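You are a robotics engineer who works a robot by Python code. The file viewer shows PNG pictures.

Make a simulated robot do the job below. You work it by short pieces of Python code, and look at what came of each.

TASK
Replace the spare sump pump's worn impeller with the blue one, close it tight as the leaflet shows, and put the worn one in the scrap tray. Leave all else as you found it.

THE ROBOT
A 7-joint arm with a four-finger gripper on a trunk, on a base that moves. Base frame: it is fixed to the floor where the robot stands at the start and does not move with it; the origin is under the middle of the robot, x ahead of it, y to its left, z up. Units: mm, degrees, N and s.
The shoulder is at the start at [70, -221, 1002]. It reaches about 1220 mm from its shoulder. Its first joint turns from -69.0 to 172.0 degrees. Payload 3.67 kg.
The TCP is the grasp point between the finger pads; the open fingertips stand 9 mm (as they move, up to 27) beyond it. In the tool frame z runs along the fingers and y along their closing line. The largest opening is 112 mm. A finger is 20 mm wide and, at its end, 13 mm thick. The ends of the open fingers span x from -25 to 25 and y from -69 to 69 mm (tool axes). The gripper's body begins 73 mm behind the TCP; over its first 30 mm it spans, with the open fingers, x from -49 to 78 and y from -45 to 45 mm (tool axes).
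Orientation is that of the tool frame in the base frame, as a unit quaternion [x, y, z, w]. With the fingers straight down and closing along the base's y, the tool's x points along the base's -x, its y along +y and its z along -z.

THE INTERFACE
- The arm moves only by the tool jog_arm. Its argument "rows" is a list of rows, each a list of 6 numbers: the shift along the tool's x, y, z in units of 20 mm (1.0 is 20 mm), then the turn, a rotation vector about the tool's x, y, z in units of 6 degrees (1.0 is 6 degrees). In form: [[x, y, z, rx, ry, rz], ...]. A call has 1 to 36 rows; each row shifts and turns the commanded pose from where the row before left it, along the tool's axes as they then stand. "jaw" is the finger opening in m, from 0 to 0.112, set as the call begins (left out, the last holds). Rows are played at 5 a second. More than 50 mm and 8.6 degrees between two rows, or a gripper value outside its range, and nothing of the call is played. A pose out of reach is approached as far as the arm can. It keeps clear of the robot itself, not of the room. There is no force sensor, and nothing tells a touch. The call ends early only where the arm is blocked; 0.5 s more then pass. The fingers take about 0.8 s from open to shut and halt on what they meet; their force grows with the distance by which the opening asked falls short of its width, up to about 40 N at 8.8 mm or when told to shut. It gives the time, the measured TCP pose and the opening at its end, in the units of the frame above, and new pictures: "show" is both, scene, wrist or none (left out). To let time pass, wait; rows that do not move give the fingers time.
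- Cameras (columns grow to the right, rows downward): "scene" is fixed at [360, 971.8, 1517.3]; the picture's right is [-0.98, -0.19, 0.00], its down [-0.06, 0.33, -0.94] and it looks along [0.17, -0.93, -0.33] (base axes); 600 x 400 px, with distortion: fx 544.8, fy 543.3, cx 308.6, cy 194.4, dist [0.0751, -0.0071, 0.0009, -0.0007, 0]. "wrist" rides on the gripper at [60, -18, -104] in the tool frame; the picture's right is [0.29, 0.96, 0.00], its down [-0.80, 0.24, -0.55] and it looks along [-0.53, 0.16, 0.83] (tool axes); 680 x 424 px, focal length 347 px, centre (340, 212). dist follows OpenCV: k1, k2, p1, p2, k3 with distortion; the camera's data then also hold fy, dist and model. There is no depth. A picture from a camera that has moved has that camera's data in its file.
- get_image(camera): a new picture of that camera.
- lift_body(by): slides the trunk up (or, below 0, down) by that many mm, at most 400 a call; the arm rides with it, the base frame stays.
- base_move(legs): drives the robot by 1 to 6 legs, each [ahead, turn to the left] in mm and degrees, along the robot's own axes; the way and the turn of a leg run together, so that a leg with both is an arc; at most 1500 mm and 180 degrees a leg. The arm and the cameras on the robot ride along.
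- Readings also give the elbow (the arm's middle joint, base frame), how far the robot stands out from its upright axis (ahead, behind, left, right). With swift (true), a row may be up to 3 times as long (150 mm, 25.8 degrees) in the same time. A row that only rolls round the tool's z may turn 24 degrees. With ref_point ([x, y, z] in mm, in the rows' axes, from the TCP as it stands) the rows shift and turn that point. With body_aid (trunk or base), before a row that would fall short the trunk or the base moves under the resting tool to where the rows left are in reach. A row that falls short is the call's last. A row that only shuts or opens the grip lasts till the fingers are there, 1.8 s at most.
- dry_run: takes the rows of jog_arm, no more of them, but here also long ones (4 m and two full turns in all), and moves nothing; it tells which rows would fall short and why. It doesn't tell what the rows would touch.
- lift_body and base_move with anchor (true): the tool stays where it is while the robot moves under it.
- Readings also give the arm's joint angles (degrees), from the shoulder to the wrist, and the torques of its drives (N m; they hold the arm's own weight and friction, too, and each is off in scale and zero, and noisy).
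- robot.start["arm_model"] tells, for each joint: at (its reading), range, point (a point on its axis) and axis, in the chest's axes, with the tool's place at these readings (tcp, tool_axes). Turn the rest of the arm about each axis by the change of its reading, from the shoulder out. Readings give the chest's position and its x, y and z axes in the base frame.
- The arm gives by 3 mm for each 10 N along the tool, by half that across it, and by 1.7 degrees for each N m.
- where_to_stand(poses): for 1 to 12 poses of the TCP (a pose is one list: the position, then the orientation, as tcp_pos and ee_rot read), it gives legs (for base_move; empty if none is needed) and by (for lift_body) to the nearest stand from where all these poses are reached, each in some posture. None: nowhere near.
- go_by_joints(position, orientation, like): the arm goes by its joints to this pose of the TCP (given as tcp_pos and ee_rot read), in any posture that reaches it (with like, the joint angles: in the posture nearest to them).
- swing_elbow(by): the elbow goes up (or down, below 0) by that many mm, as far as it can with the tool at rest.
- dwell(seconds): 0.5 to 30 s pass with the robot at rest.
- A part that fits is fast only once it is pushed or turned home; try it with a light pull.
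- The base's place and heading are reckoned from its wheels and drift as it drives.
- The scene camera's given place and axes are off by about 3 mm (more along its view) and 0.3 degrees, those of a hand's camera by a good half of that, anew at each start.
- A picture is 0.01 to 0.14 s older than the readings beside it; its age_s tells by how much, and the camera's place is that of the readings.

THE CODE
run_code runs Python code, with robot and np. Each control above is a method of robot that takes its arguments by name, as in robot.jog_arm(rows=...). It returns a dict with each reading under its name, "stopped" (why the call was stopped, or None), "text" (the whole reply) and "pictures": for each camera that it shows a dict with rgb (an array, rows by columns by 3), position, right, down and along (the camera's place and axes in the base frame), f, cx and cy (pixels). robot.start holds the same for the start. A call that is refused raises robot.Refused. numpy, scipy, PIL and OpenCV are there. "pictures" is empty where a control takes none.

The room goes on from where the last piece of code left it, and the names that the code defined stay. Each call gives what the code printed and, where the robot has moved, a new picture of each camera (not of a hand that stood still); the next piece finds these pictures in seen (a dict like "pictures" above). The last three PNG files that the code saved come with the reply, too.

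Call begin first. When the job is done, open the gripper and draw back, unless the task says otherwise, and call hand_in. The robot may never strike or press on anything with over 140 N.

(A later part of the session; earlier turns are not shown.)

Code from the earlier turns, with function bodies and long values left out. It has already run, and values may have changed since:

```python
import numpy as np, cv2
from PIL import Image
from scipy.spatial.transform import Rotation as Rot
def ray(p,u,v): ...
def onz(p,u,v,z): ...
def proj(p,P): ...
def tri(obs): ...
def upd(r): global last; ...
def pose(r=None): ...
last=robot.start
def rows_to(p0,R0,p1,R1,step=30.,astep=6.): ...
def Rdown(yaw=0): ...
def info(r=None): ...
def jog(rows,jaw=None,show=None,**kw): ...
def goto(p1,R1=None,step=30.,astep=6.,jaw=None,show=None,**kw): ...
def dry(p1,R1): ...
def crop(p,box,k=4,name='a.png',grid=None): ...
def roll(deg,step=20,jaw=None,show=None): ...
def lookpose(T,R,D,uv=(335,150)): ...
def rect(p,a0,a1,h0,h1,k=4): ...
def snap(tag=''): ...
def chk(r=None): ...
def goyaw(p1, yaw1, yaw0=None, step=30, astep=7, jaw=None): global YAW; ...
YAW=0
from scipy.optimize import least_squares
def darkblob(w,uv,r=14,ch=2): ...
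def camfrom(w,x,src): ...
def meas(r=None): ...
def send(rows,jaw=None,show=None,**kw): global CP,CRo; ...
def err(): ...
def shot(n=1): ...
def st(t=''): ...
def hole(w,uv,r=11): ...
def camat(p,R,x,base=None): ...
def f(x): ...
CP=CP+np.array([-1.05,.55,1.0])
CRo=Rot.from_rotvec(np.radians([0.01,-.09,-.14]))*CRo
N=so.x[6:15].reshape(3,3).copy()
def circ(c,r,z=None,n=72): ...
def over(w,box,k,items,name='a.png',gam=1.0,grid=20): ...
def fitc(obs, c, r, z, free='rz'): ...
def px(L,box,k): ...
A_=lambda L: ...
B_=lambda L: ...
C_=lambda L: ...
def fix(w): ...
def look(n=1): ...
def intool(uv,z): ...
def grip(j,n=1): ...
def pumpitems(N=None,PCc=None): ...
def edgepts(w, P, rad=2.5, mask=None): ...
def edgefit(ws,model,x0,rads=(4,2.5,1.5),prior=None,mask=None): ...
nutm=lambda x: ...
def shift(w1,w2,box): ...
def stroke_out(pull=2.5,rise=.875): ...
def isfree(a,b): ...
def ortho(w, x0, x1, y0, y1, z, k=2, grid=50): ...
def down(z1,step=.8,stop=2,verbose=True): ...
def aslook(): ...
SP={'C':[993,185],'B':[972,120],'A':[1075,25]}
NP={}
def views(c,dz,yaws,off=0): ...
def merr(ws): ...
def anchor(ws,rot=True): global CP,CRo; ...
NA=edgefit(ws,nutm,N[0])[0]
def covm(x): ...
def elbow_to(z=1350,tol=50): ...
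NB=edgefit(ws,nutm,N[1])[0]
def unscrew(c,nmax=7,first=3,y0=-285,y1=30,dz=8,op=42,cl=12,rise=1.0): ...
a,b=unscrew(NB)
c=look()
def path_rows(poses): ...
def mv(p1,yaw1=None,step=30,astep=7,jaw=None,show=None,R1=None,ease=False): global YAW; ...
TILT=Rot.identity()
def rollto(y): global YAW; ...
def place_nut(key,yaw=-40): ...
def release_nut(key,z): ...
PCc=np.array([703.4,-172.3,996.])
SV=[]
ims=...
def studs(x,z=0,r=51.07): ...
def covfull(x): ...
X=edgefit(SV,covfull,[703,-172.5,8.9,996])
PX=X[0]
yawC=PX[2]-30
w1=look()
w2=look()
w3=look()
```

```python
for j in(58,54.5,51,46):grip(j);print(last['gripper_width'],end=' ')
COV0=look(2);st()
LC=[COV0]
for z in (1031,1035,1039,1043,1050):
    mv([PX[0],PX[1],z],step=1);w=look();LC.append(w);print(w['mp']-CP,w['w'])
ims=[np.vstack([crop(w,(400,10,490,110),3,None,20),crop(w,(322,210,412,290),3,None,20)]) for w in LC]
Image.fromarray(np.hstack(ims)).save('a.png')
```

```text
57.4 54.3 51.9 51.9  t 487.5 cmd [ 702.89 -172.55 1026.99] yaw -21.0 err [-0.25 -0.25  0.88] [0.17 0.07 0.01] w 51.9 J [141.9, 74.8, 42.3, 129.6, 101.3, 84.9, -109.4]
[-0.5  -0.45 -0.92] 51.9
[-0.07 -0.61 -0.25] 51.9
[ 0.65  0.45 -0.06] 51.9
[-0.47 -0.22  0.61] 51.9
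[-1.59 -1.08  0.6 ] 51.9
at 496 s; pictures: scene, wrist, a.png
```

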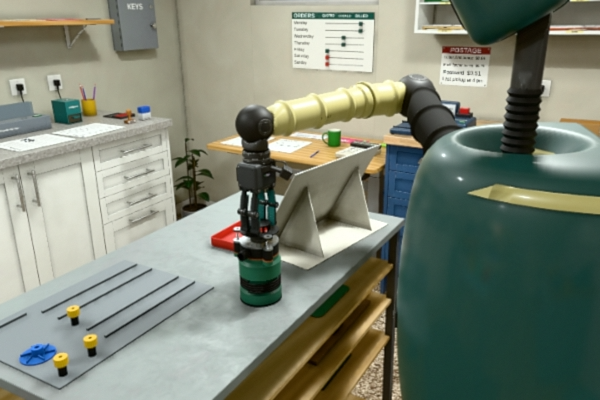

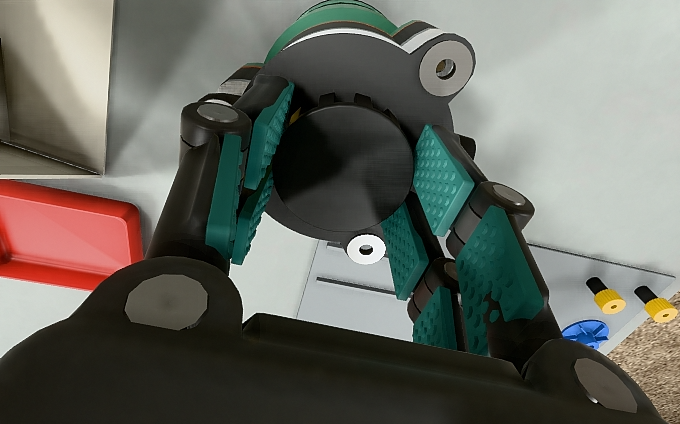

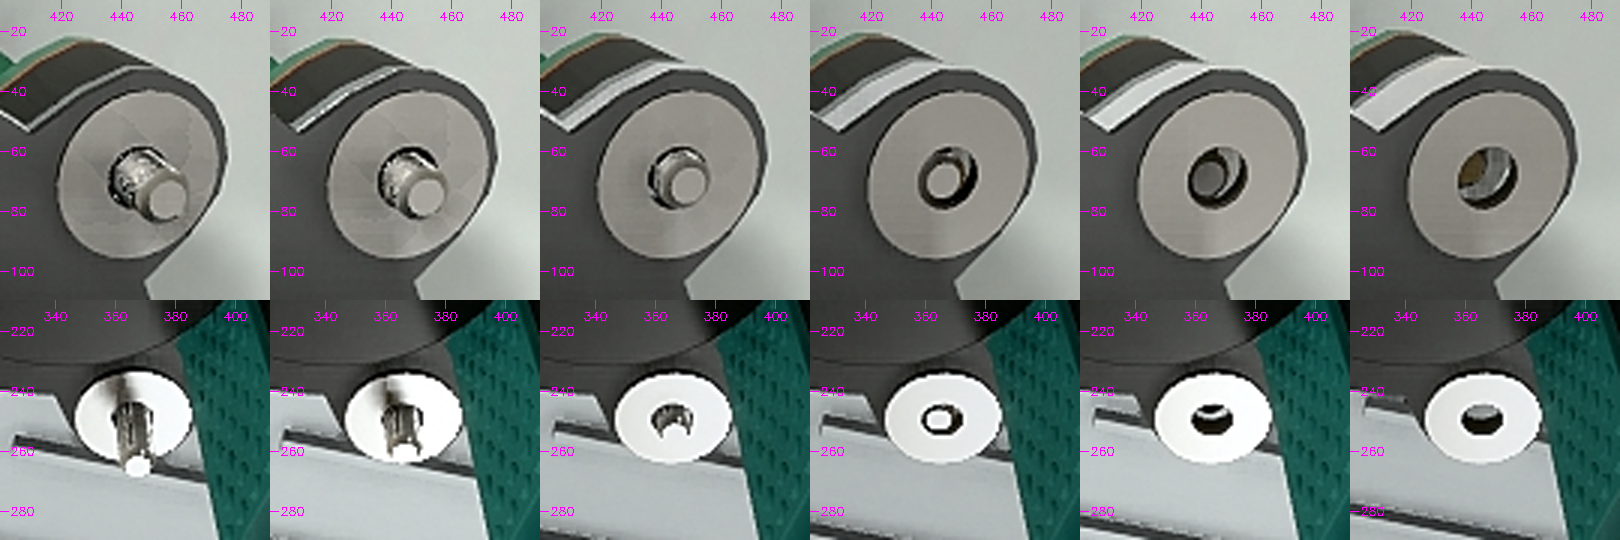

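```python
mv([PX[0],PX[1],1070],step=6,ease=True);w=look()
SP['cov']=[935.5,-144];SP['plate']=[980,-16]
mv([*SP['cov'],1070],step=14,ease=True);mv([*SP['cov'],905],step=14,ease=True);w=look();st()
print(shift(LC[-1],w,(425,45,465,90)),shift(LC[-1],w,(350,236,380,260)))
Image.fromarray(ortho(w,850,1050,-260,-40,849,4)).save('a.png')
```

```text
t 509.5 cmd [ 935.4  -144.06  905.02] yaw -21.0 err [-0.62 -0.66  0.48] [ 0.17  0.04 -0.05] w 51.9 J [116.8, 50.0, 46.0, 98.6, 104.8, 65.8, -119.5]
(array([0., 0.]), 0.72) (array([0., 0.]), 0.99)
at 510 s; pictures: scene, wrist, a.png
```

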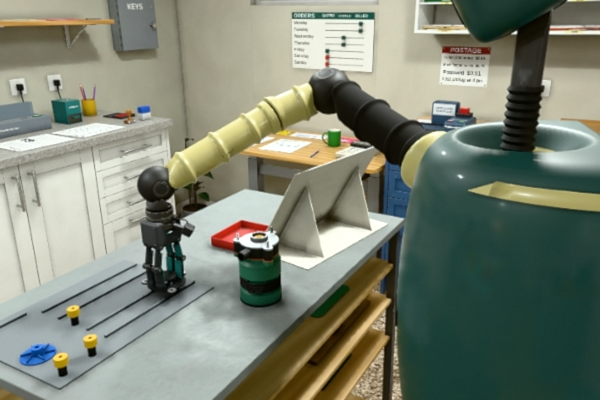

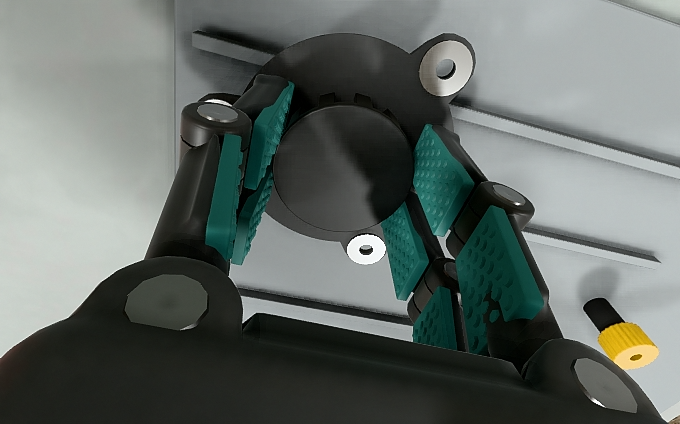

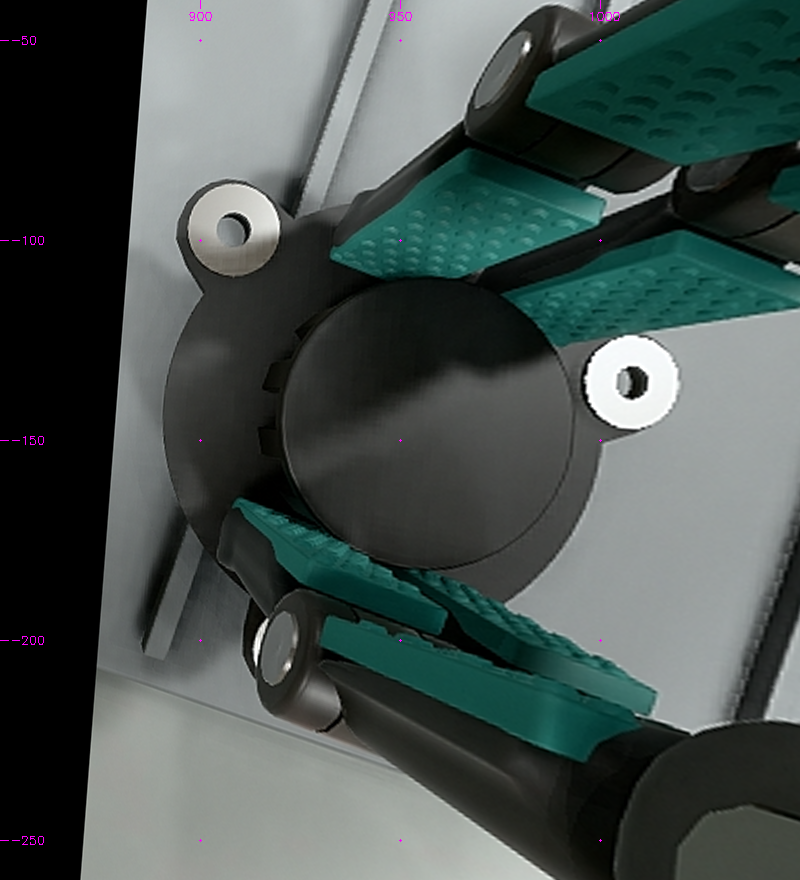

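```python
mv([*SP['cov'],887],step=3,ease=True)
ws=down(874,.6)
print(shift(LC[-1],ws[-1],(425,45,465,90)),shift(LC[-1],ws[-1],(350,236,380,260)))
```

```text
886.4 [ 0.92  0.63 -0.53] -1.7 | 885.8 [-0.2  -0.12 -0.44] -0.51 | 885.2 [-0.15 -0.02  0.21] 0.05 | 884.6 [-0.23 -0.03  0.28] -0.53 | 884.0 [-0.12 -0.01  0.88] 0.01 | 883.4 [-0.31  0.19  1.53] 0.05 | 882.8 [-0.26  0.24  2.08] -0.05 | 882.2 [ 0.9  -0.05  2.99] 0.31 | 881.6 [ 0.89 -0.11  3.59] -0.0 | 881.0 [ 0.91 -0.11  4.2 ] 0.01 | 
contact near 882.2205606562949
(array([0., 0.]), 0.78) (array([0., 0.]), 0.98)
at 517 s; pictures: scene, wrist
```

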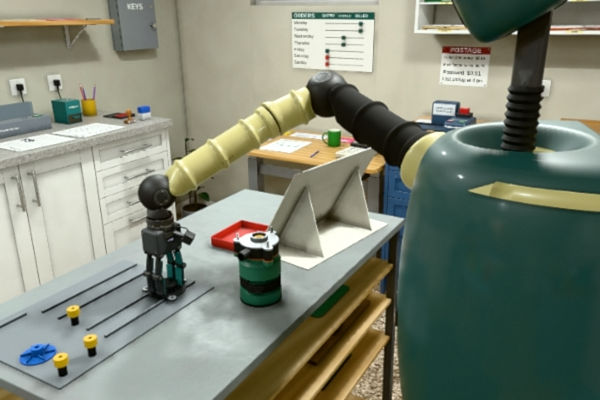

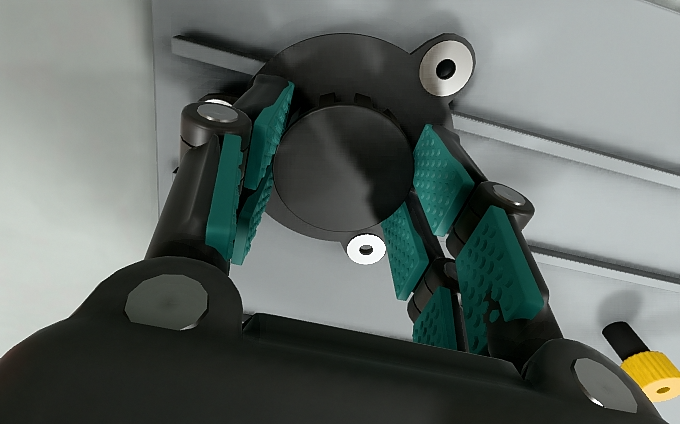

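```python
mv([*SP['cov'],884.4],step=1.2);CVa=look()
for j in(50,53.5,57,62):grip(j)
CVb=look();st();print(shift(CVa,CVb,(425,45,465,90)),shift(CVa,CVb,(350,236,380,260)))
mv([*SP['cov'],930],step=6,ease=True);CVc=look()
mv([880,-150,1080],jaw=None);grip(112);mv([703,-172,1070]);elbow_to(1330)
SV2=[]
for y in (-8,-98,-188,-278):
    mv(PCc+[0,0,55]+Rdown(y).apply([10,-3,0]),y);SV2.append(look())
anchor(SV2);st()
ims=[over(w,(210,20,470,270),3,[circ(PX,46,993.5)],None,1) for w in SV2]
Image.fromarray(np.vstack([np.hstack(ims[:2]),np.hstack(ims[2:])])).save('a.png')
crop(CVc,(180,0,500,280),3,'b.png',20);
```

```text
t 521.1 cmd [ 935.41 -144.07  884.42] yaw -21.0 err [-1.18 -1.49  1.04] [-0.09  0.03  0.03] w 62.0 J [115.3, 49.7, 45.5, 98.3, 103.9, 64.3, -119.2]
(array([1.75, 1.25]), 0.94) (array([1.25, 1.75]), 0.97)
anchor [0.01 0.56 0.43] [-0.02 -0.03  0.01]
 t 540.1 cmd [ 704.89 -182.07 1051.43] yaw -278 err [0.03 0.22 0.28] [-0.04 -0.18  0.12] w 111.6 J [153.9, 71.8, 30.9, 128.7, 104.7, 82.6, 145.1]
at 540 s; pictures: scene, wrist, a.png, b.png
```

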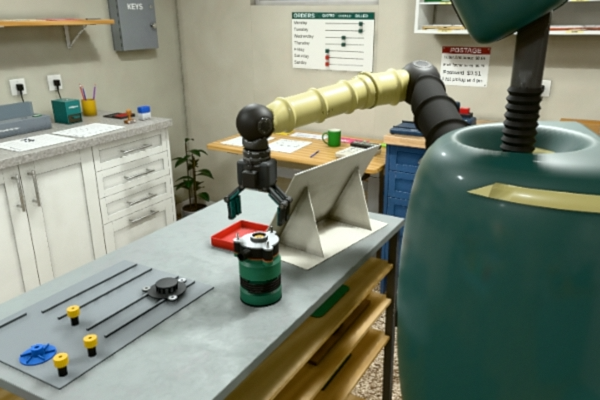

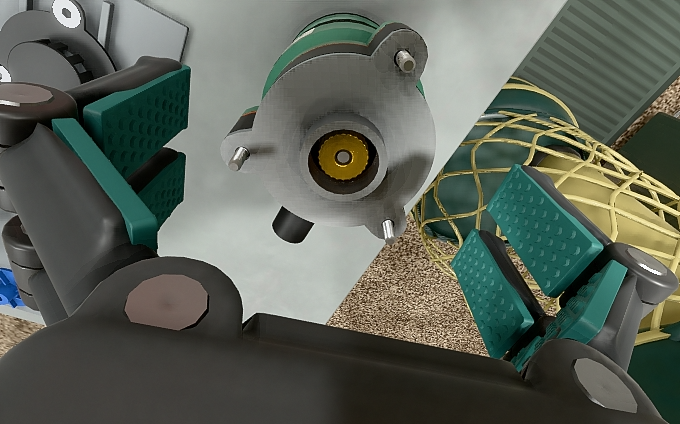

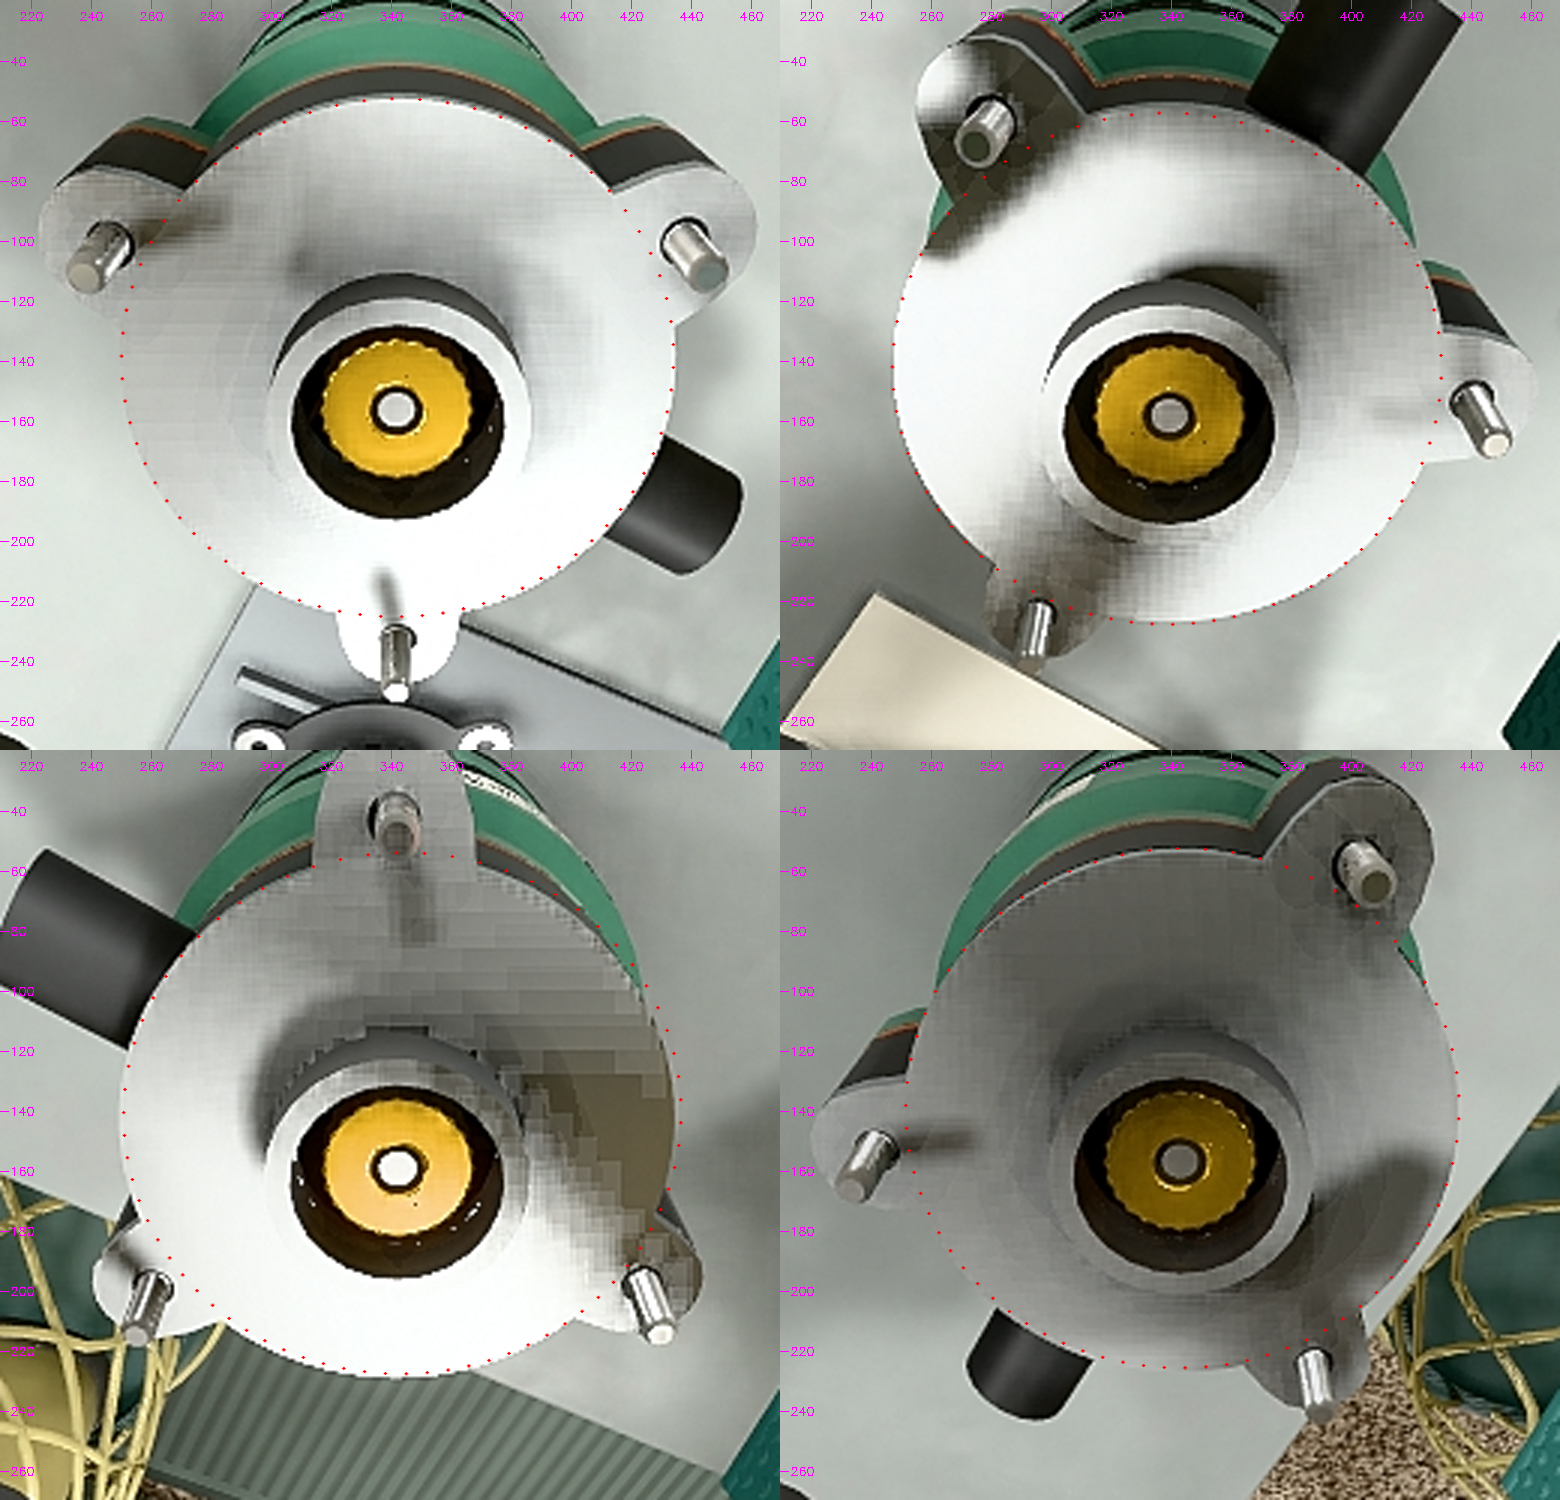

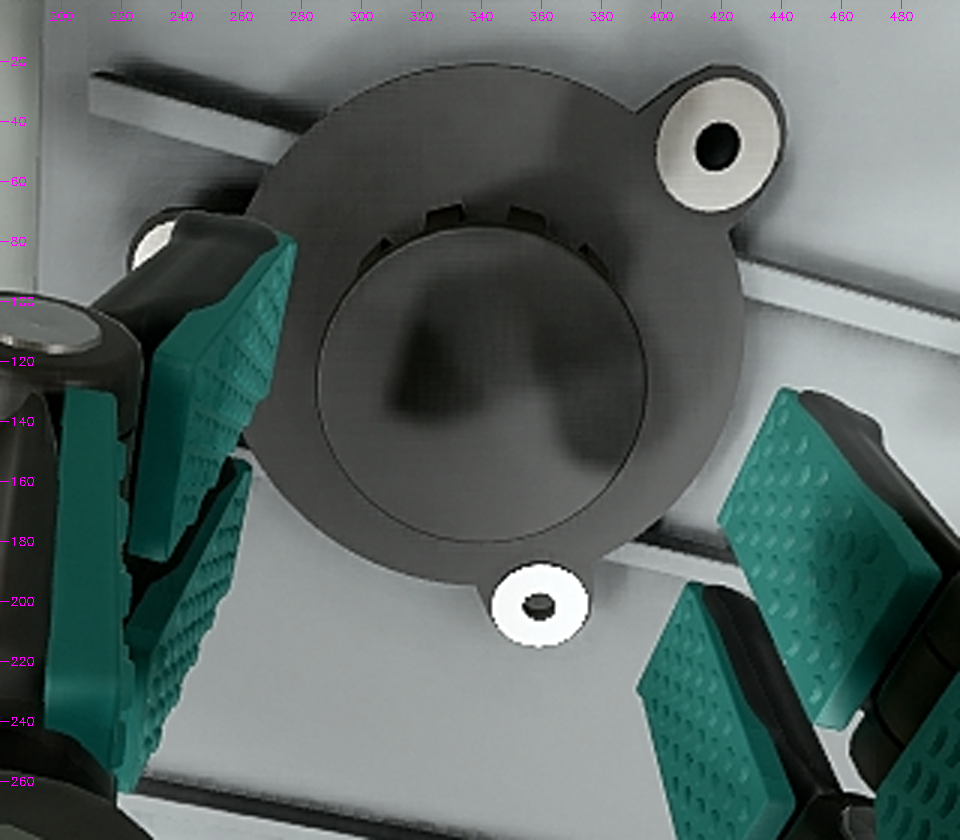

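```python
r_=edgefit(SV2,lambda x:[circ(x,x[2],x[3])],[703,-172.5,17,1003],rads=(5,3,1.5));print('collar inner',r_);cc=r_[0]
print('collar outer',edgefit(SV2,lambda x:[circ(cc,x[0],cc[3])],[21]))
print('plate',edgefit(SV2,lambda x:[circ(x,x[2],x[3])],[703,-172.5,46,993.5]))
print('brass',edgefit(SV2,lambda x:[circ(x,x[2],x[3])],[703,-172.5,12.3,999],rads=(5,3,1.5)))
print('shaft',edgefit(SV2,lambda x:[circ(x,x[2],x[3],36)],[703,-172.5,3,1000],rads=(2,1.5)))
tp=lambda i,L:[(SV2[i],*q) for q in px(L,(210,20),3)]
A=tp(0,[(397,692)])+tp(1,[(1496-780,444)])+tp(2,[(398,838-750)])+tp(3,[(852-780,1188-750)])
B=tp(0,[(83,277)])+tp(1,[(1031-780,660)])+tp(2,[(659,1332-750)])+tp(3,[(1377-780,887-750)])
C=tp(0,[(709,273)])+tp(1,[(973-780,150)])+tp(2,[(137,1335-750)])+tp(3,[(1322-780,1412-750)])
ST=np.array([tri(o)[0] for o in(A,B,C)]);print([tri(o) for o in(A,B,C)],ST.mean(0),np.linalg.norm(ST-ST.mean(0),axis=1),np.degrees(np.arctan2(*(ST-ST.mean(0))[:,1::-1].T)))
over(SV2[0],(280,90,410,220),8,[circ(cc,cc[2],cc[3]),circ(cc,21,cc[3]),circ(cc,21,994)],'a.png');
```

```text
collar inner (array([ 703.05, -171.83,   16.83, 1005.7 ]), 0.28, 249)
collar outer (array([21.01]), 0.29, 193)
plate (array([ 702.97, -172.  ,   46.44,  993.18]), 0.52, 197)
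brass (array([ 703.13, -172.16,   12.26,  999.3 ]), 0.46, 247)
shaft (array([ 703.08, -172.12,    3.05,  998.89]), 0.38, 126)
[(array([ 753.23, -164.3 , 1009.89]), [0.4, 0.57, 0.76, 0.42]), (array([ 684.59, -219.59, 1009.09]), [1.23, 1.17, 0.85, 0.21]), (array([ 670.83, -132.78, 1009.67]), [0.21, 0.11, 0.39, 0.29])] [ 702.88 -172.22 1009.55] [50.97 50.78 50.83] [   8.94 -111.11  129.1 ]
at 540 s; pictures: a.png
```

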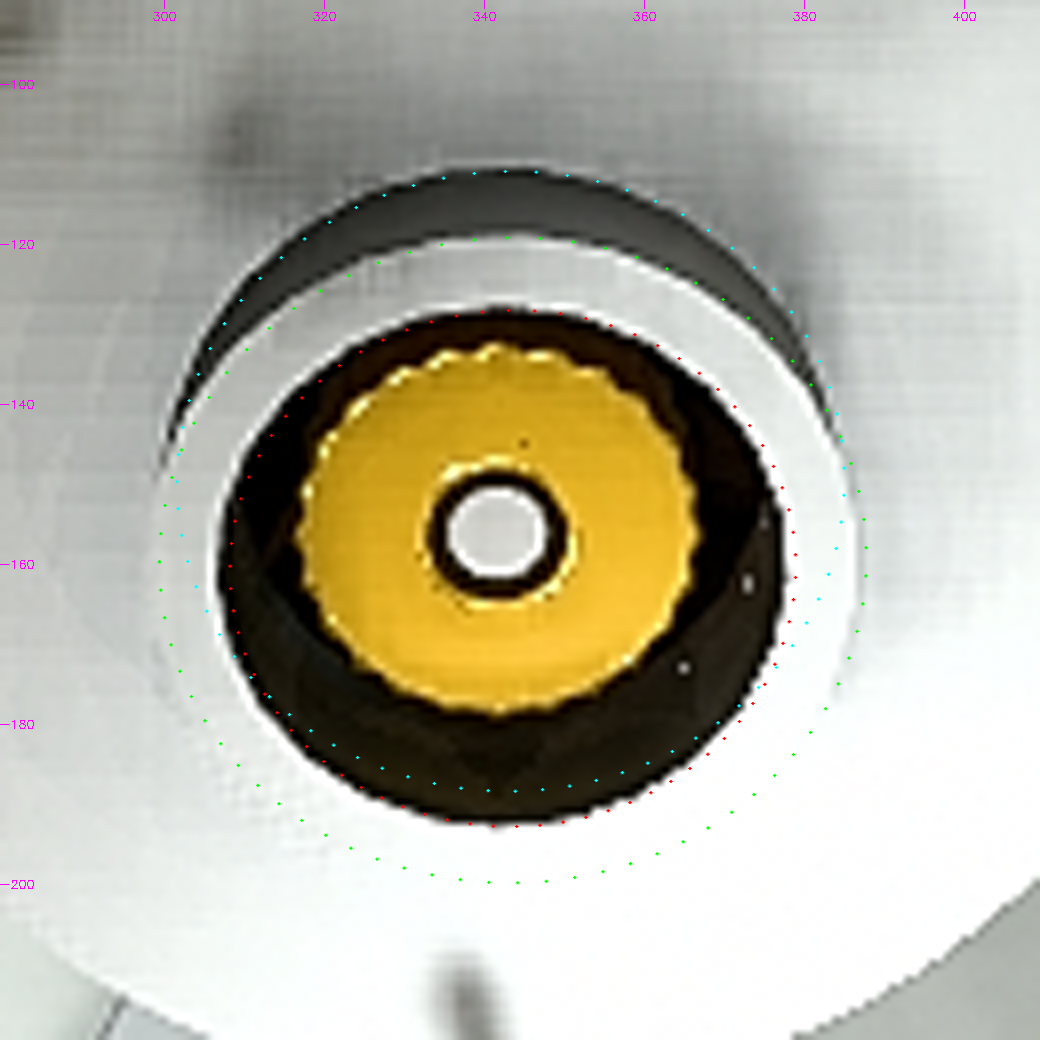

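```python
PX=np.array([702.98,-172.15,9.0,996.3])
def platem(x):
    return [circ(x,16.85,x[2]+12),circ(x,21,x[2]+12),circ(x,46.2,x[2])]
mv([PX[0],PX[1],1060],-21,jaw=.054);mv([PX[0],PX[1],1040],step=6);w=look();st()
mv([PX[0],PX[1],1023],step=3);w=look();st();print(edgefit([w],lambda x:platem([*x,993.7]),PX[:2]),w['mp'])
for j in(47,43.5,40,35):grip(j);print(last['gripper_width'],end=' ')
PL0=look(2);st()
LPp=[PL0]
for z in (1027,1032,1037,1042,1050):
    mv([PX[0],PX[1],z],step=1);w=look();LPp.append(w);print(w['mp']-CP,w['w'])
ims=[np.vstack([crop(w,(400,10,490,110),3,None,20),crop(w,(322,210,412,290),3,None,20)]) for w in LPp]
Image.fromarray(np.hstack(ims)).save('a.png')
```

```text
t 549.8 cmd [ 702.96 -172.1  1040.03] yaw -21 err [-0.41 -0.68 -0.45] [ 0.09 -0.07 -0.13] w 54.0 J [141.9, 75.0, 43.3, 129.5, 101.7, 85.7, -109.2]
 t 551.6 cmd [ 702.97 -172.1  1023.03] yaw -21 err [-0.76 -0.64  0.05] [-0.02 -0.12 -0.12] w 54.0 J [140.8, 75.1, 42.4, 130.0, 100.2, 84.2, -108.9]
(array([ 702.75, -172.62]), 0.24, 179) [ 702.21 -172.74 1023.08]
47.1 42.8 39.7 37.8  t 554.7 cmd [ 702.97 -172.1  1023.03] yaw -21 err [-0.3  -0.45 -0.44] [-0.22 -0.2  -0.22] w 37.8 J [140.8, 75.0, 42.4, 130.0, 100.0, 84.3, -108.7]
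[-0.07 -0.29  0.02] 37.8
[ 0.55 -2.04 -0.38] 37.8
[-0.23 -0.14 -1.47] 37.8
[-1.15 -1.01 -0.35] 37.8
[ 0.54 -0.92 -0.25] 37.8
at 563 s; pictures: scene, wrist, a.png
```

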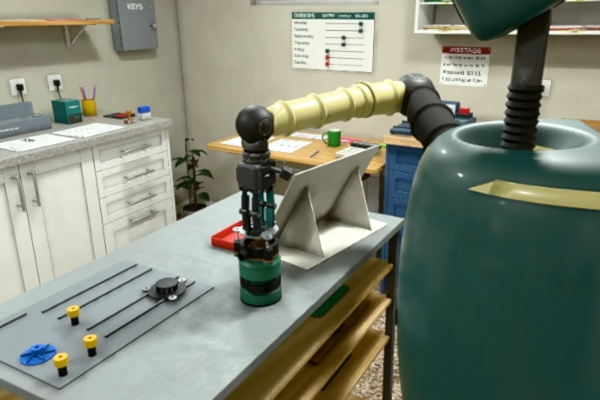

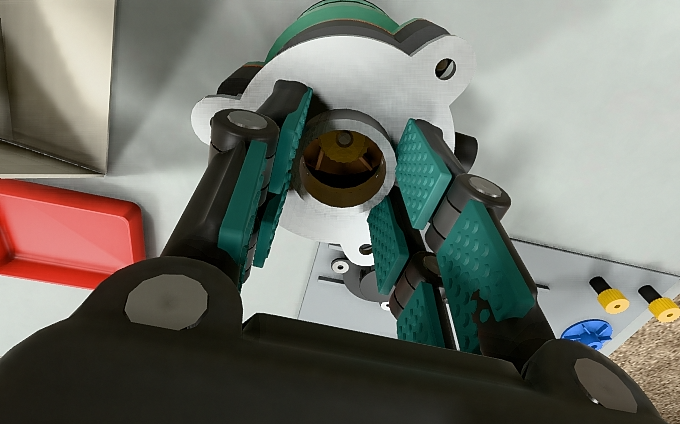

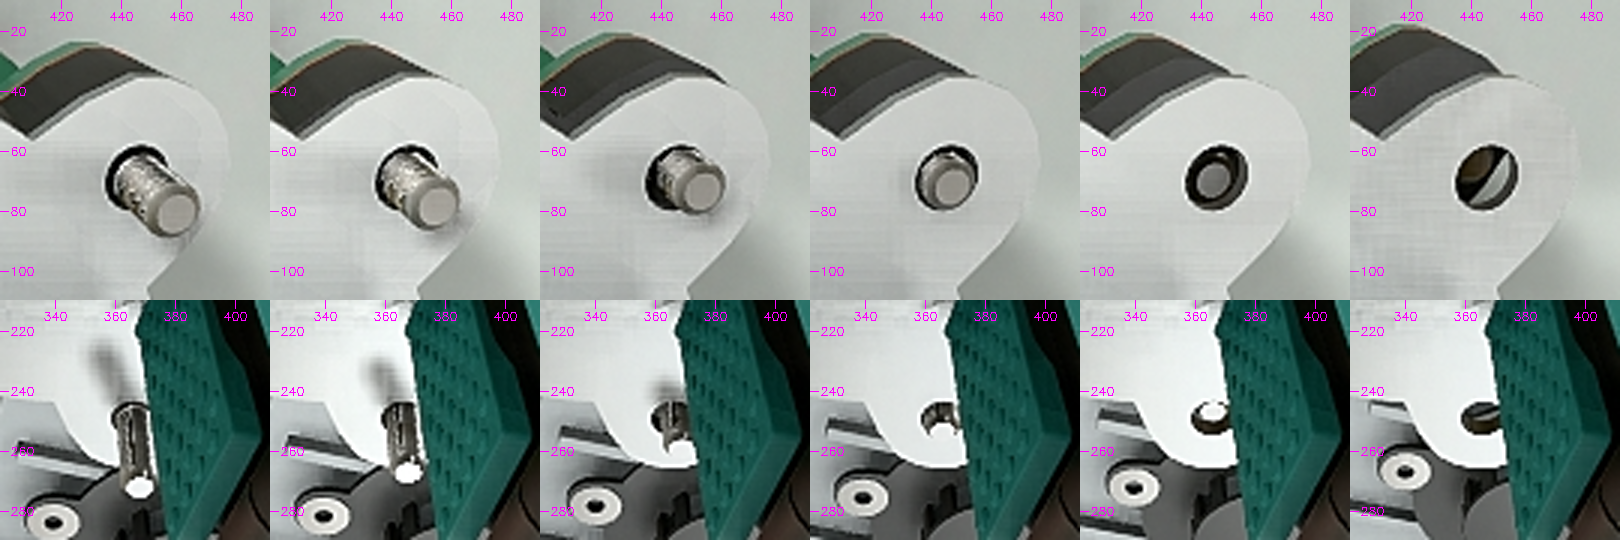

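```python
mv([PX[0],PX[1],1075],step=8,ease=True)
mv([*SP['plate'],1060],step=20,ease=True);mv([*SP['plate'],905],step=18,ease=True);w=look();st()
mv([*SP['plate'],888],step=3,ease=True)
def down(z1,step=.8,lim=1.6,verbose=True):
    ws=[look()];base=[ws[0]['mp'][2]-CP[2]];cnt=0
    while CP[2]>z1+.11:
        mv([CP[0],CP[1],max(z1,CP[2]-step)],show='wrist');w=aslook();d=w['mp'][2]-ws[-1]['mp'][2];e_=w['mp'][2]-CP[2]
        if verbose:print(round(CP[2],1),(w['mp']-CP).round(1),round(d,2),end=' | ')
        cnt=cnt+1 if abs(d)<.25*step else 0
        ws.append(w)
        if (cnt>=2 and e_-np.median(base)>1.0) or e_-np.median(base)>3: print('\ncontact, measured z',w['mp'][2],'cmd',CP[2],'base',np.median(base));return ws
        if cnt==0: base.append(e_)
    print('\nno contact');return ws
ws=down(878,.6)
```

```text
t 575.0 cmd [979.93 -15.98 905.07] yaw -21 err [ 0.59 -0.8  -0.34] [-0.31 -0.13 -0.19] w 37.8 J [112.7, 37.1, 49.9, 93.2, 108.1, 64.5, -112.5]
887.5 [ 0.6 -1.1 -0.5] -0.62 | 886.9 [-0.3 -0.7 -0.3] -0.37 | 886.3 [-0.3 -0.8  0.3] -0.0 | 885.7 [ 0.6 -0.4 -0.8] -1.67 | 885.1 [-0.2  0.1  0.3] 0.48 | 884.5 [-0.1  0.1  0.9] 0.0 | 883.9 [-0.   0.   1.5] 0.0 | 
contact, measured z 885.3773785570426 cmd 883.870575612218 base -0.520590512881995
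at 581 s; pictures: scene, wrist
```

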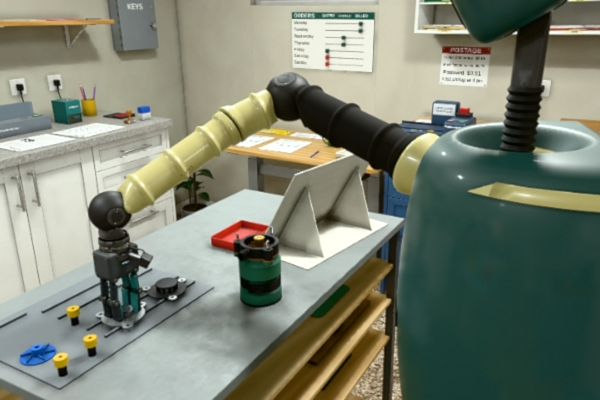

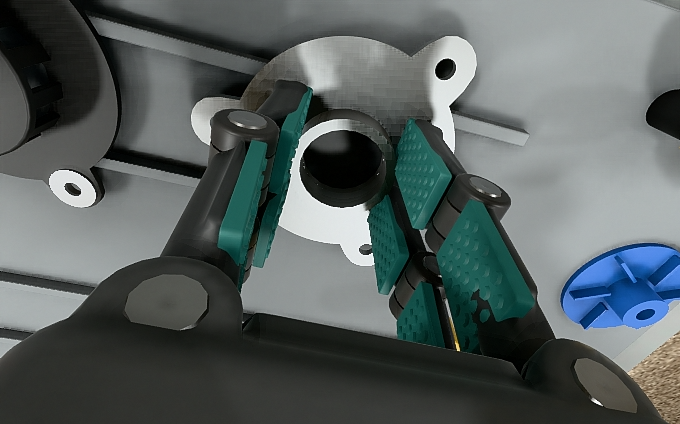

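```python
mv([*SP['plate'],884.9]);PLa=look()
for j in(39,43,54):grip(j)
PLb=look();st()
mv([*SP['plate'],930],step=8,ease=True);PLc=look()
mv([880,-100,1080]);grip(112);mv([703,-172,1070]);elbow_to(1330)
SV3=[]
for y in (-8,-98,-188,-278):
    mv(PCc+[0,0,50]+Rdown(y).apply([10,-3,0]),y);SV3.append(look())
anchor(SV3);st()
mv(PCc+[0,0,50]+Rdown(-130).apply([70,-20,0]),-130);SV3.append(look())
ims=[over(w,(210,20,470,270),3,[circ(PX,46,990.7)],None,.7) for w in SV3]
Image.fromarray(np.vstack([np.hstack(ims[:2]),np.hstack(ims[2:4])])).save('a.png')
over(SV3[4],(240,130,450,330),6,[],'b.png',.7);
```

```text
t 583.5 cmd [979.93 -15.98 884.87] yaw -21 err [ 0.05 -0.29 -0.26] [-0.22 -0.13 -0.19] w 53.5 J [111.3, 36.9, 49.6, 92.8, 107.3, 63.2, -112.4]
anchor [-0.27 -0.87 -0.45] [ 0.06 -0.    0.09]
 t 602.1 cmd [ 704.69 -183.56 1045.58] yaw -278 err [ 0.65  0.05 -0.01] [-0.05 -0.18 -0.18] w 112.2 J [155.4, 71.1, 28.4, 128.7, 104.9, 81.3, 144.8]
at 607 s; pictures: scene, wrist, a.png, b.png
```

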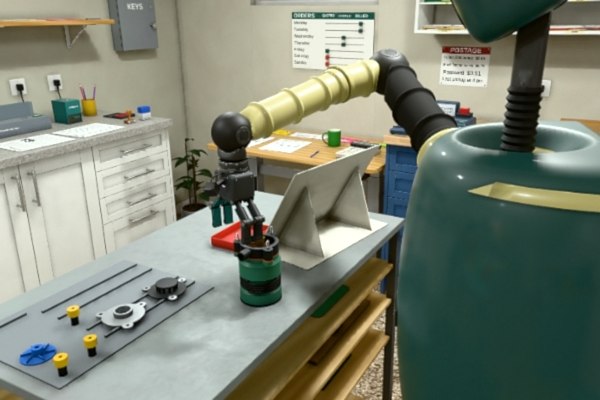

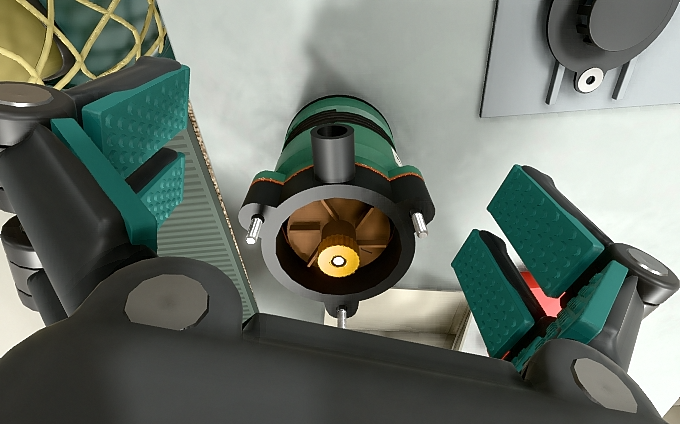

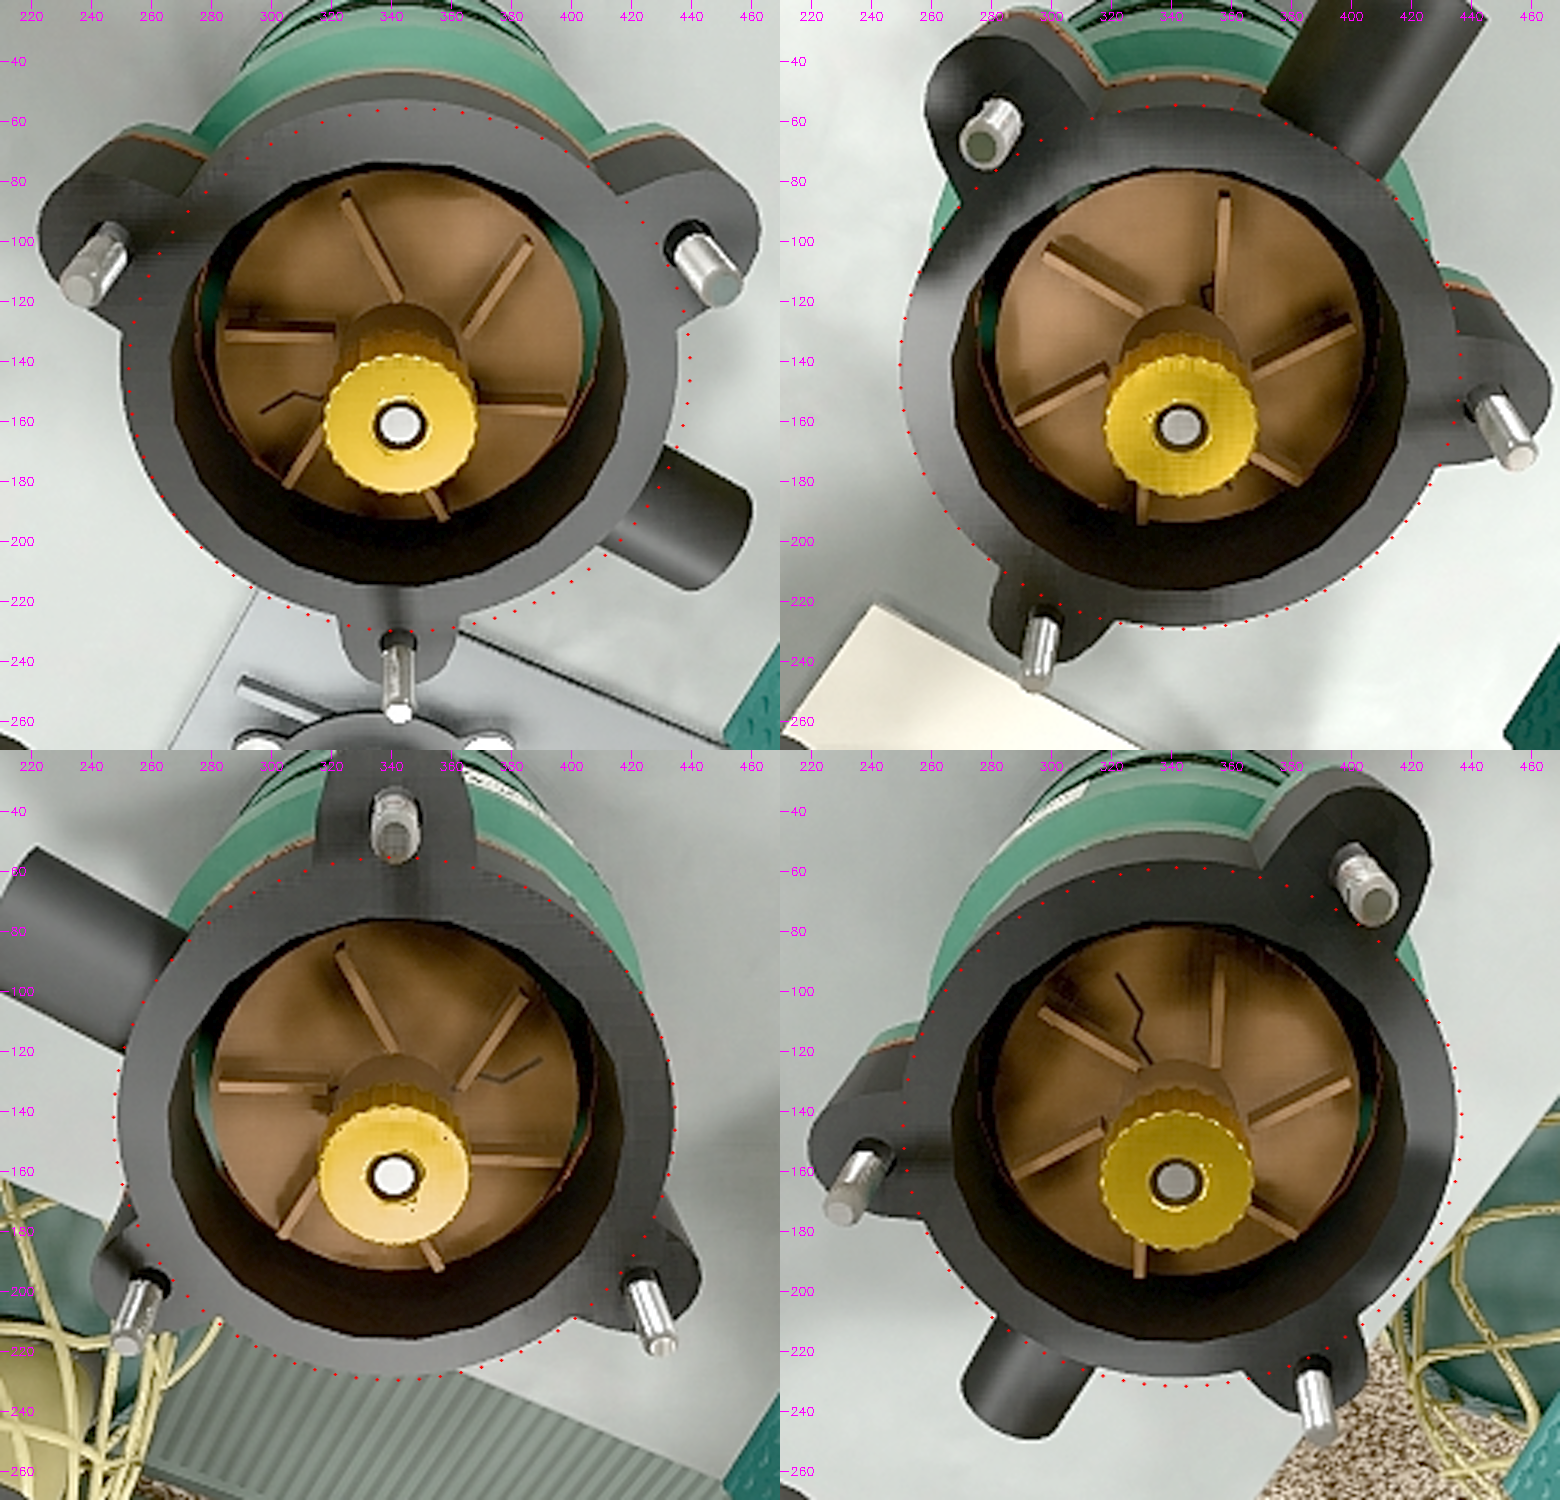

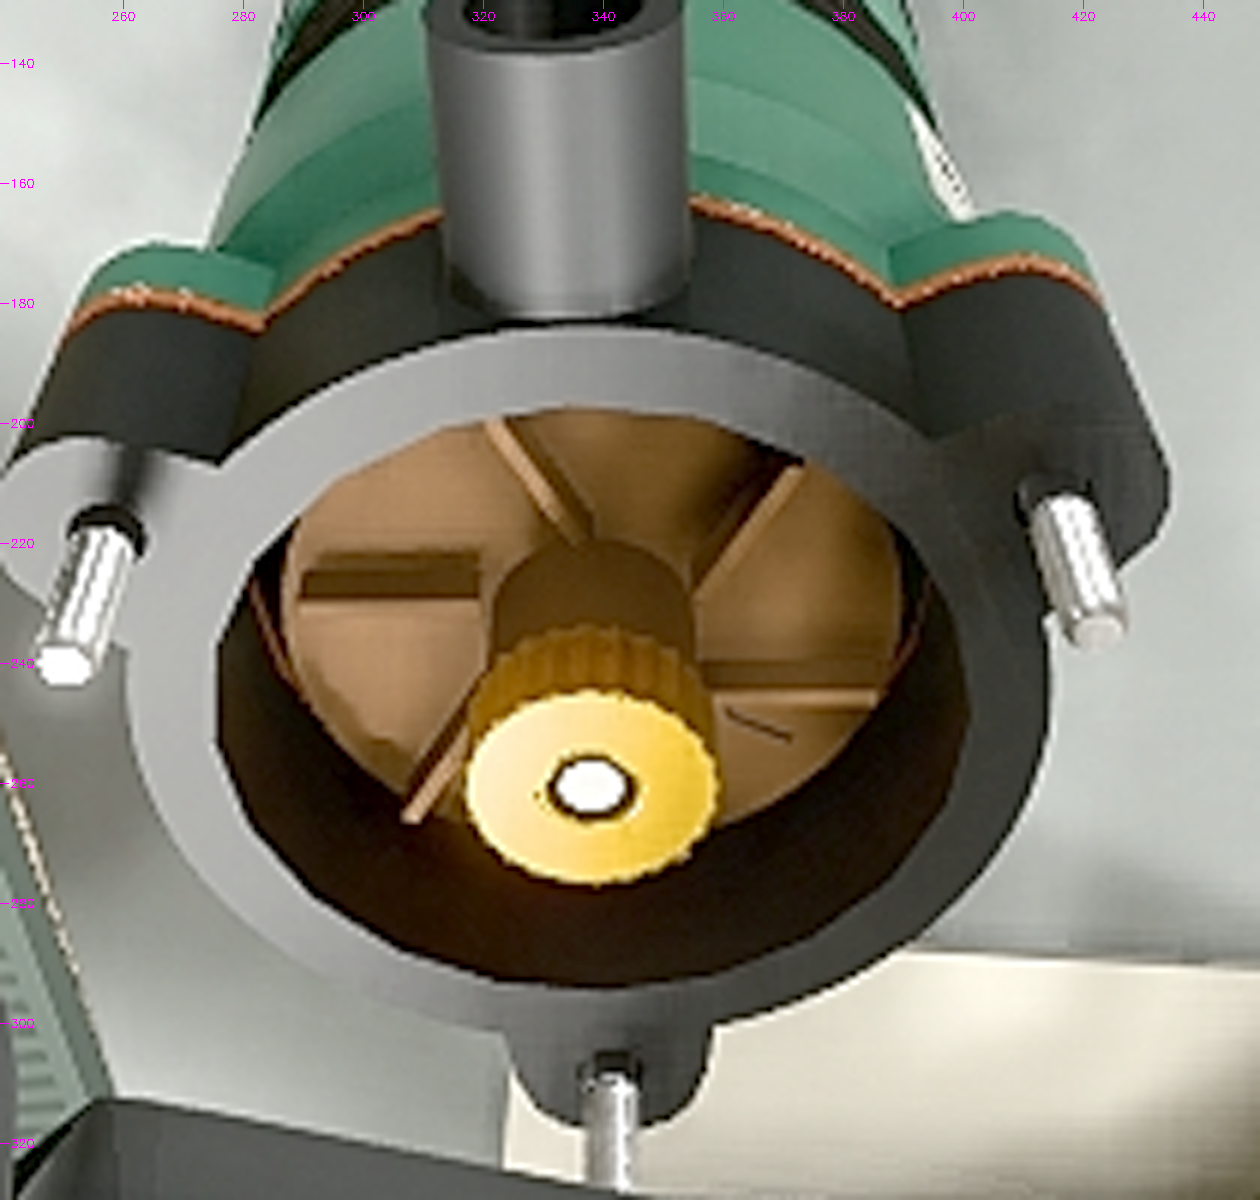

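```python
def bundle(ws,model,x0,rads=(5,3,1.5,1.5),sig=.55,prior=None,mask=None):
    nx=len(x0);x=np.r_[np.array(x0,float),np.zeros(3*len(ws))];x00=x.copy()
    for rad in rads:
        D=[];M=model(x[:nx])
        for k,w in enumerate(ws):
            for i,P in enumerate(M):
                q,nn,ok,g=edgepts(w,P-x[nx+3*k:nx+3*k+3],rad,mask);D.append((k,w,i,q,nn,ok))
        def ff(x):
            M=model(x[:nx])
            r=np.concatenate([((proj(w,M[i]-x[nx+3*k:nx+3*k+3])-q)*nn).sum(1)[ok] for k,w,i,q,nn,ok in D])
            r=np.sign(r)*.4*np.sqrt(np.log1p((r/.4)**2))
            pr=[x[nx:]/sig*.5]
            if prior is not None:pr.append((x[:nx]-x00[:nx])/prior*.5)
            return np.concatenate([r]+pr)
        so=least_squares(ff,x);x=so.x
    return x[:nx],x[nx:].reshape(-1,3),round(float(np.median(abs(so.fun))),2)
def openm(x):
    return [circ(x,x[2],x[3]),circ(x,x[4],x[3]),circ(x,12.26,x[5]),circ(x,3.05,x[6],36),circ(x,x[7],x[8])]
x,d,e_=bundle(SV3,openm,[703,-172.2,46.2,990.7,37.5,999.3,999,32.5,972]);print(x,d,e_)
w=dict(SV3[4]);w['position']=w['position']+d[4]
over(w,(240,130,450,330),6,openm(x)+[circ(x,12.26,x[5]-10),circ(x,11,x[8])],'b.png',.7);
```

```text
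[ 702.87 -172.99   46.36  988.25   37.94  997.79  997.36   33.4   970.75] [[-0.22  0.74  0.38]
 [-0.23 -0.15 -0.33]
 [ 0.39 -0.62  0.43]
 [-0.9  -0.67 -0.06]
 [ 0.96  0.7  -0.42]] 0.23
at 607 s; pictures: b.png
```

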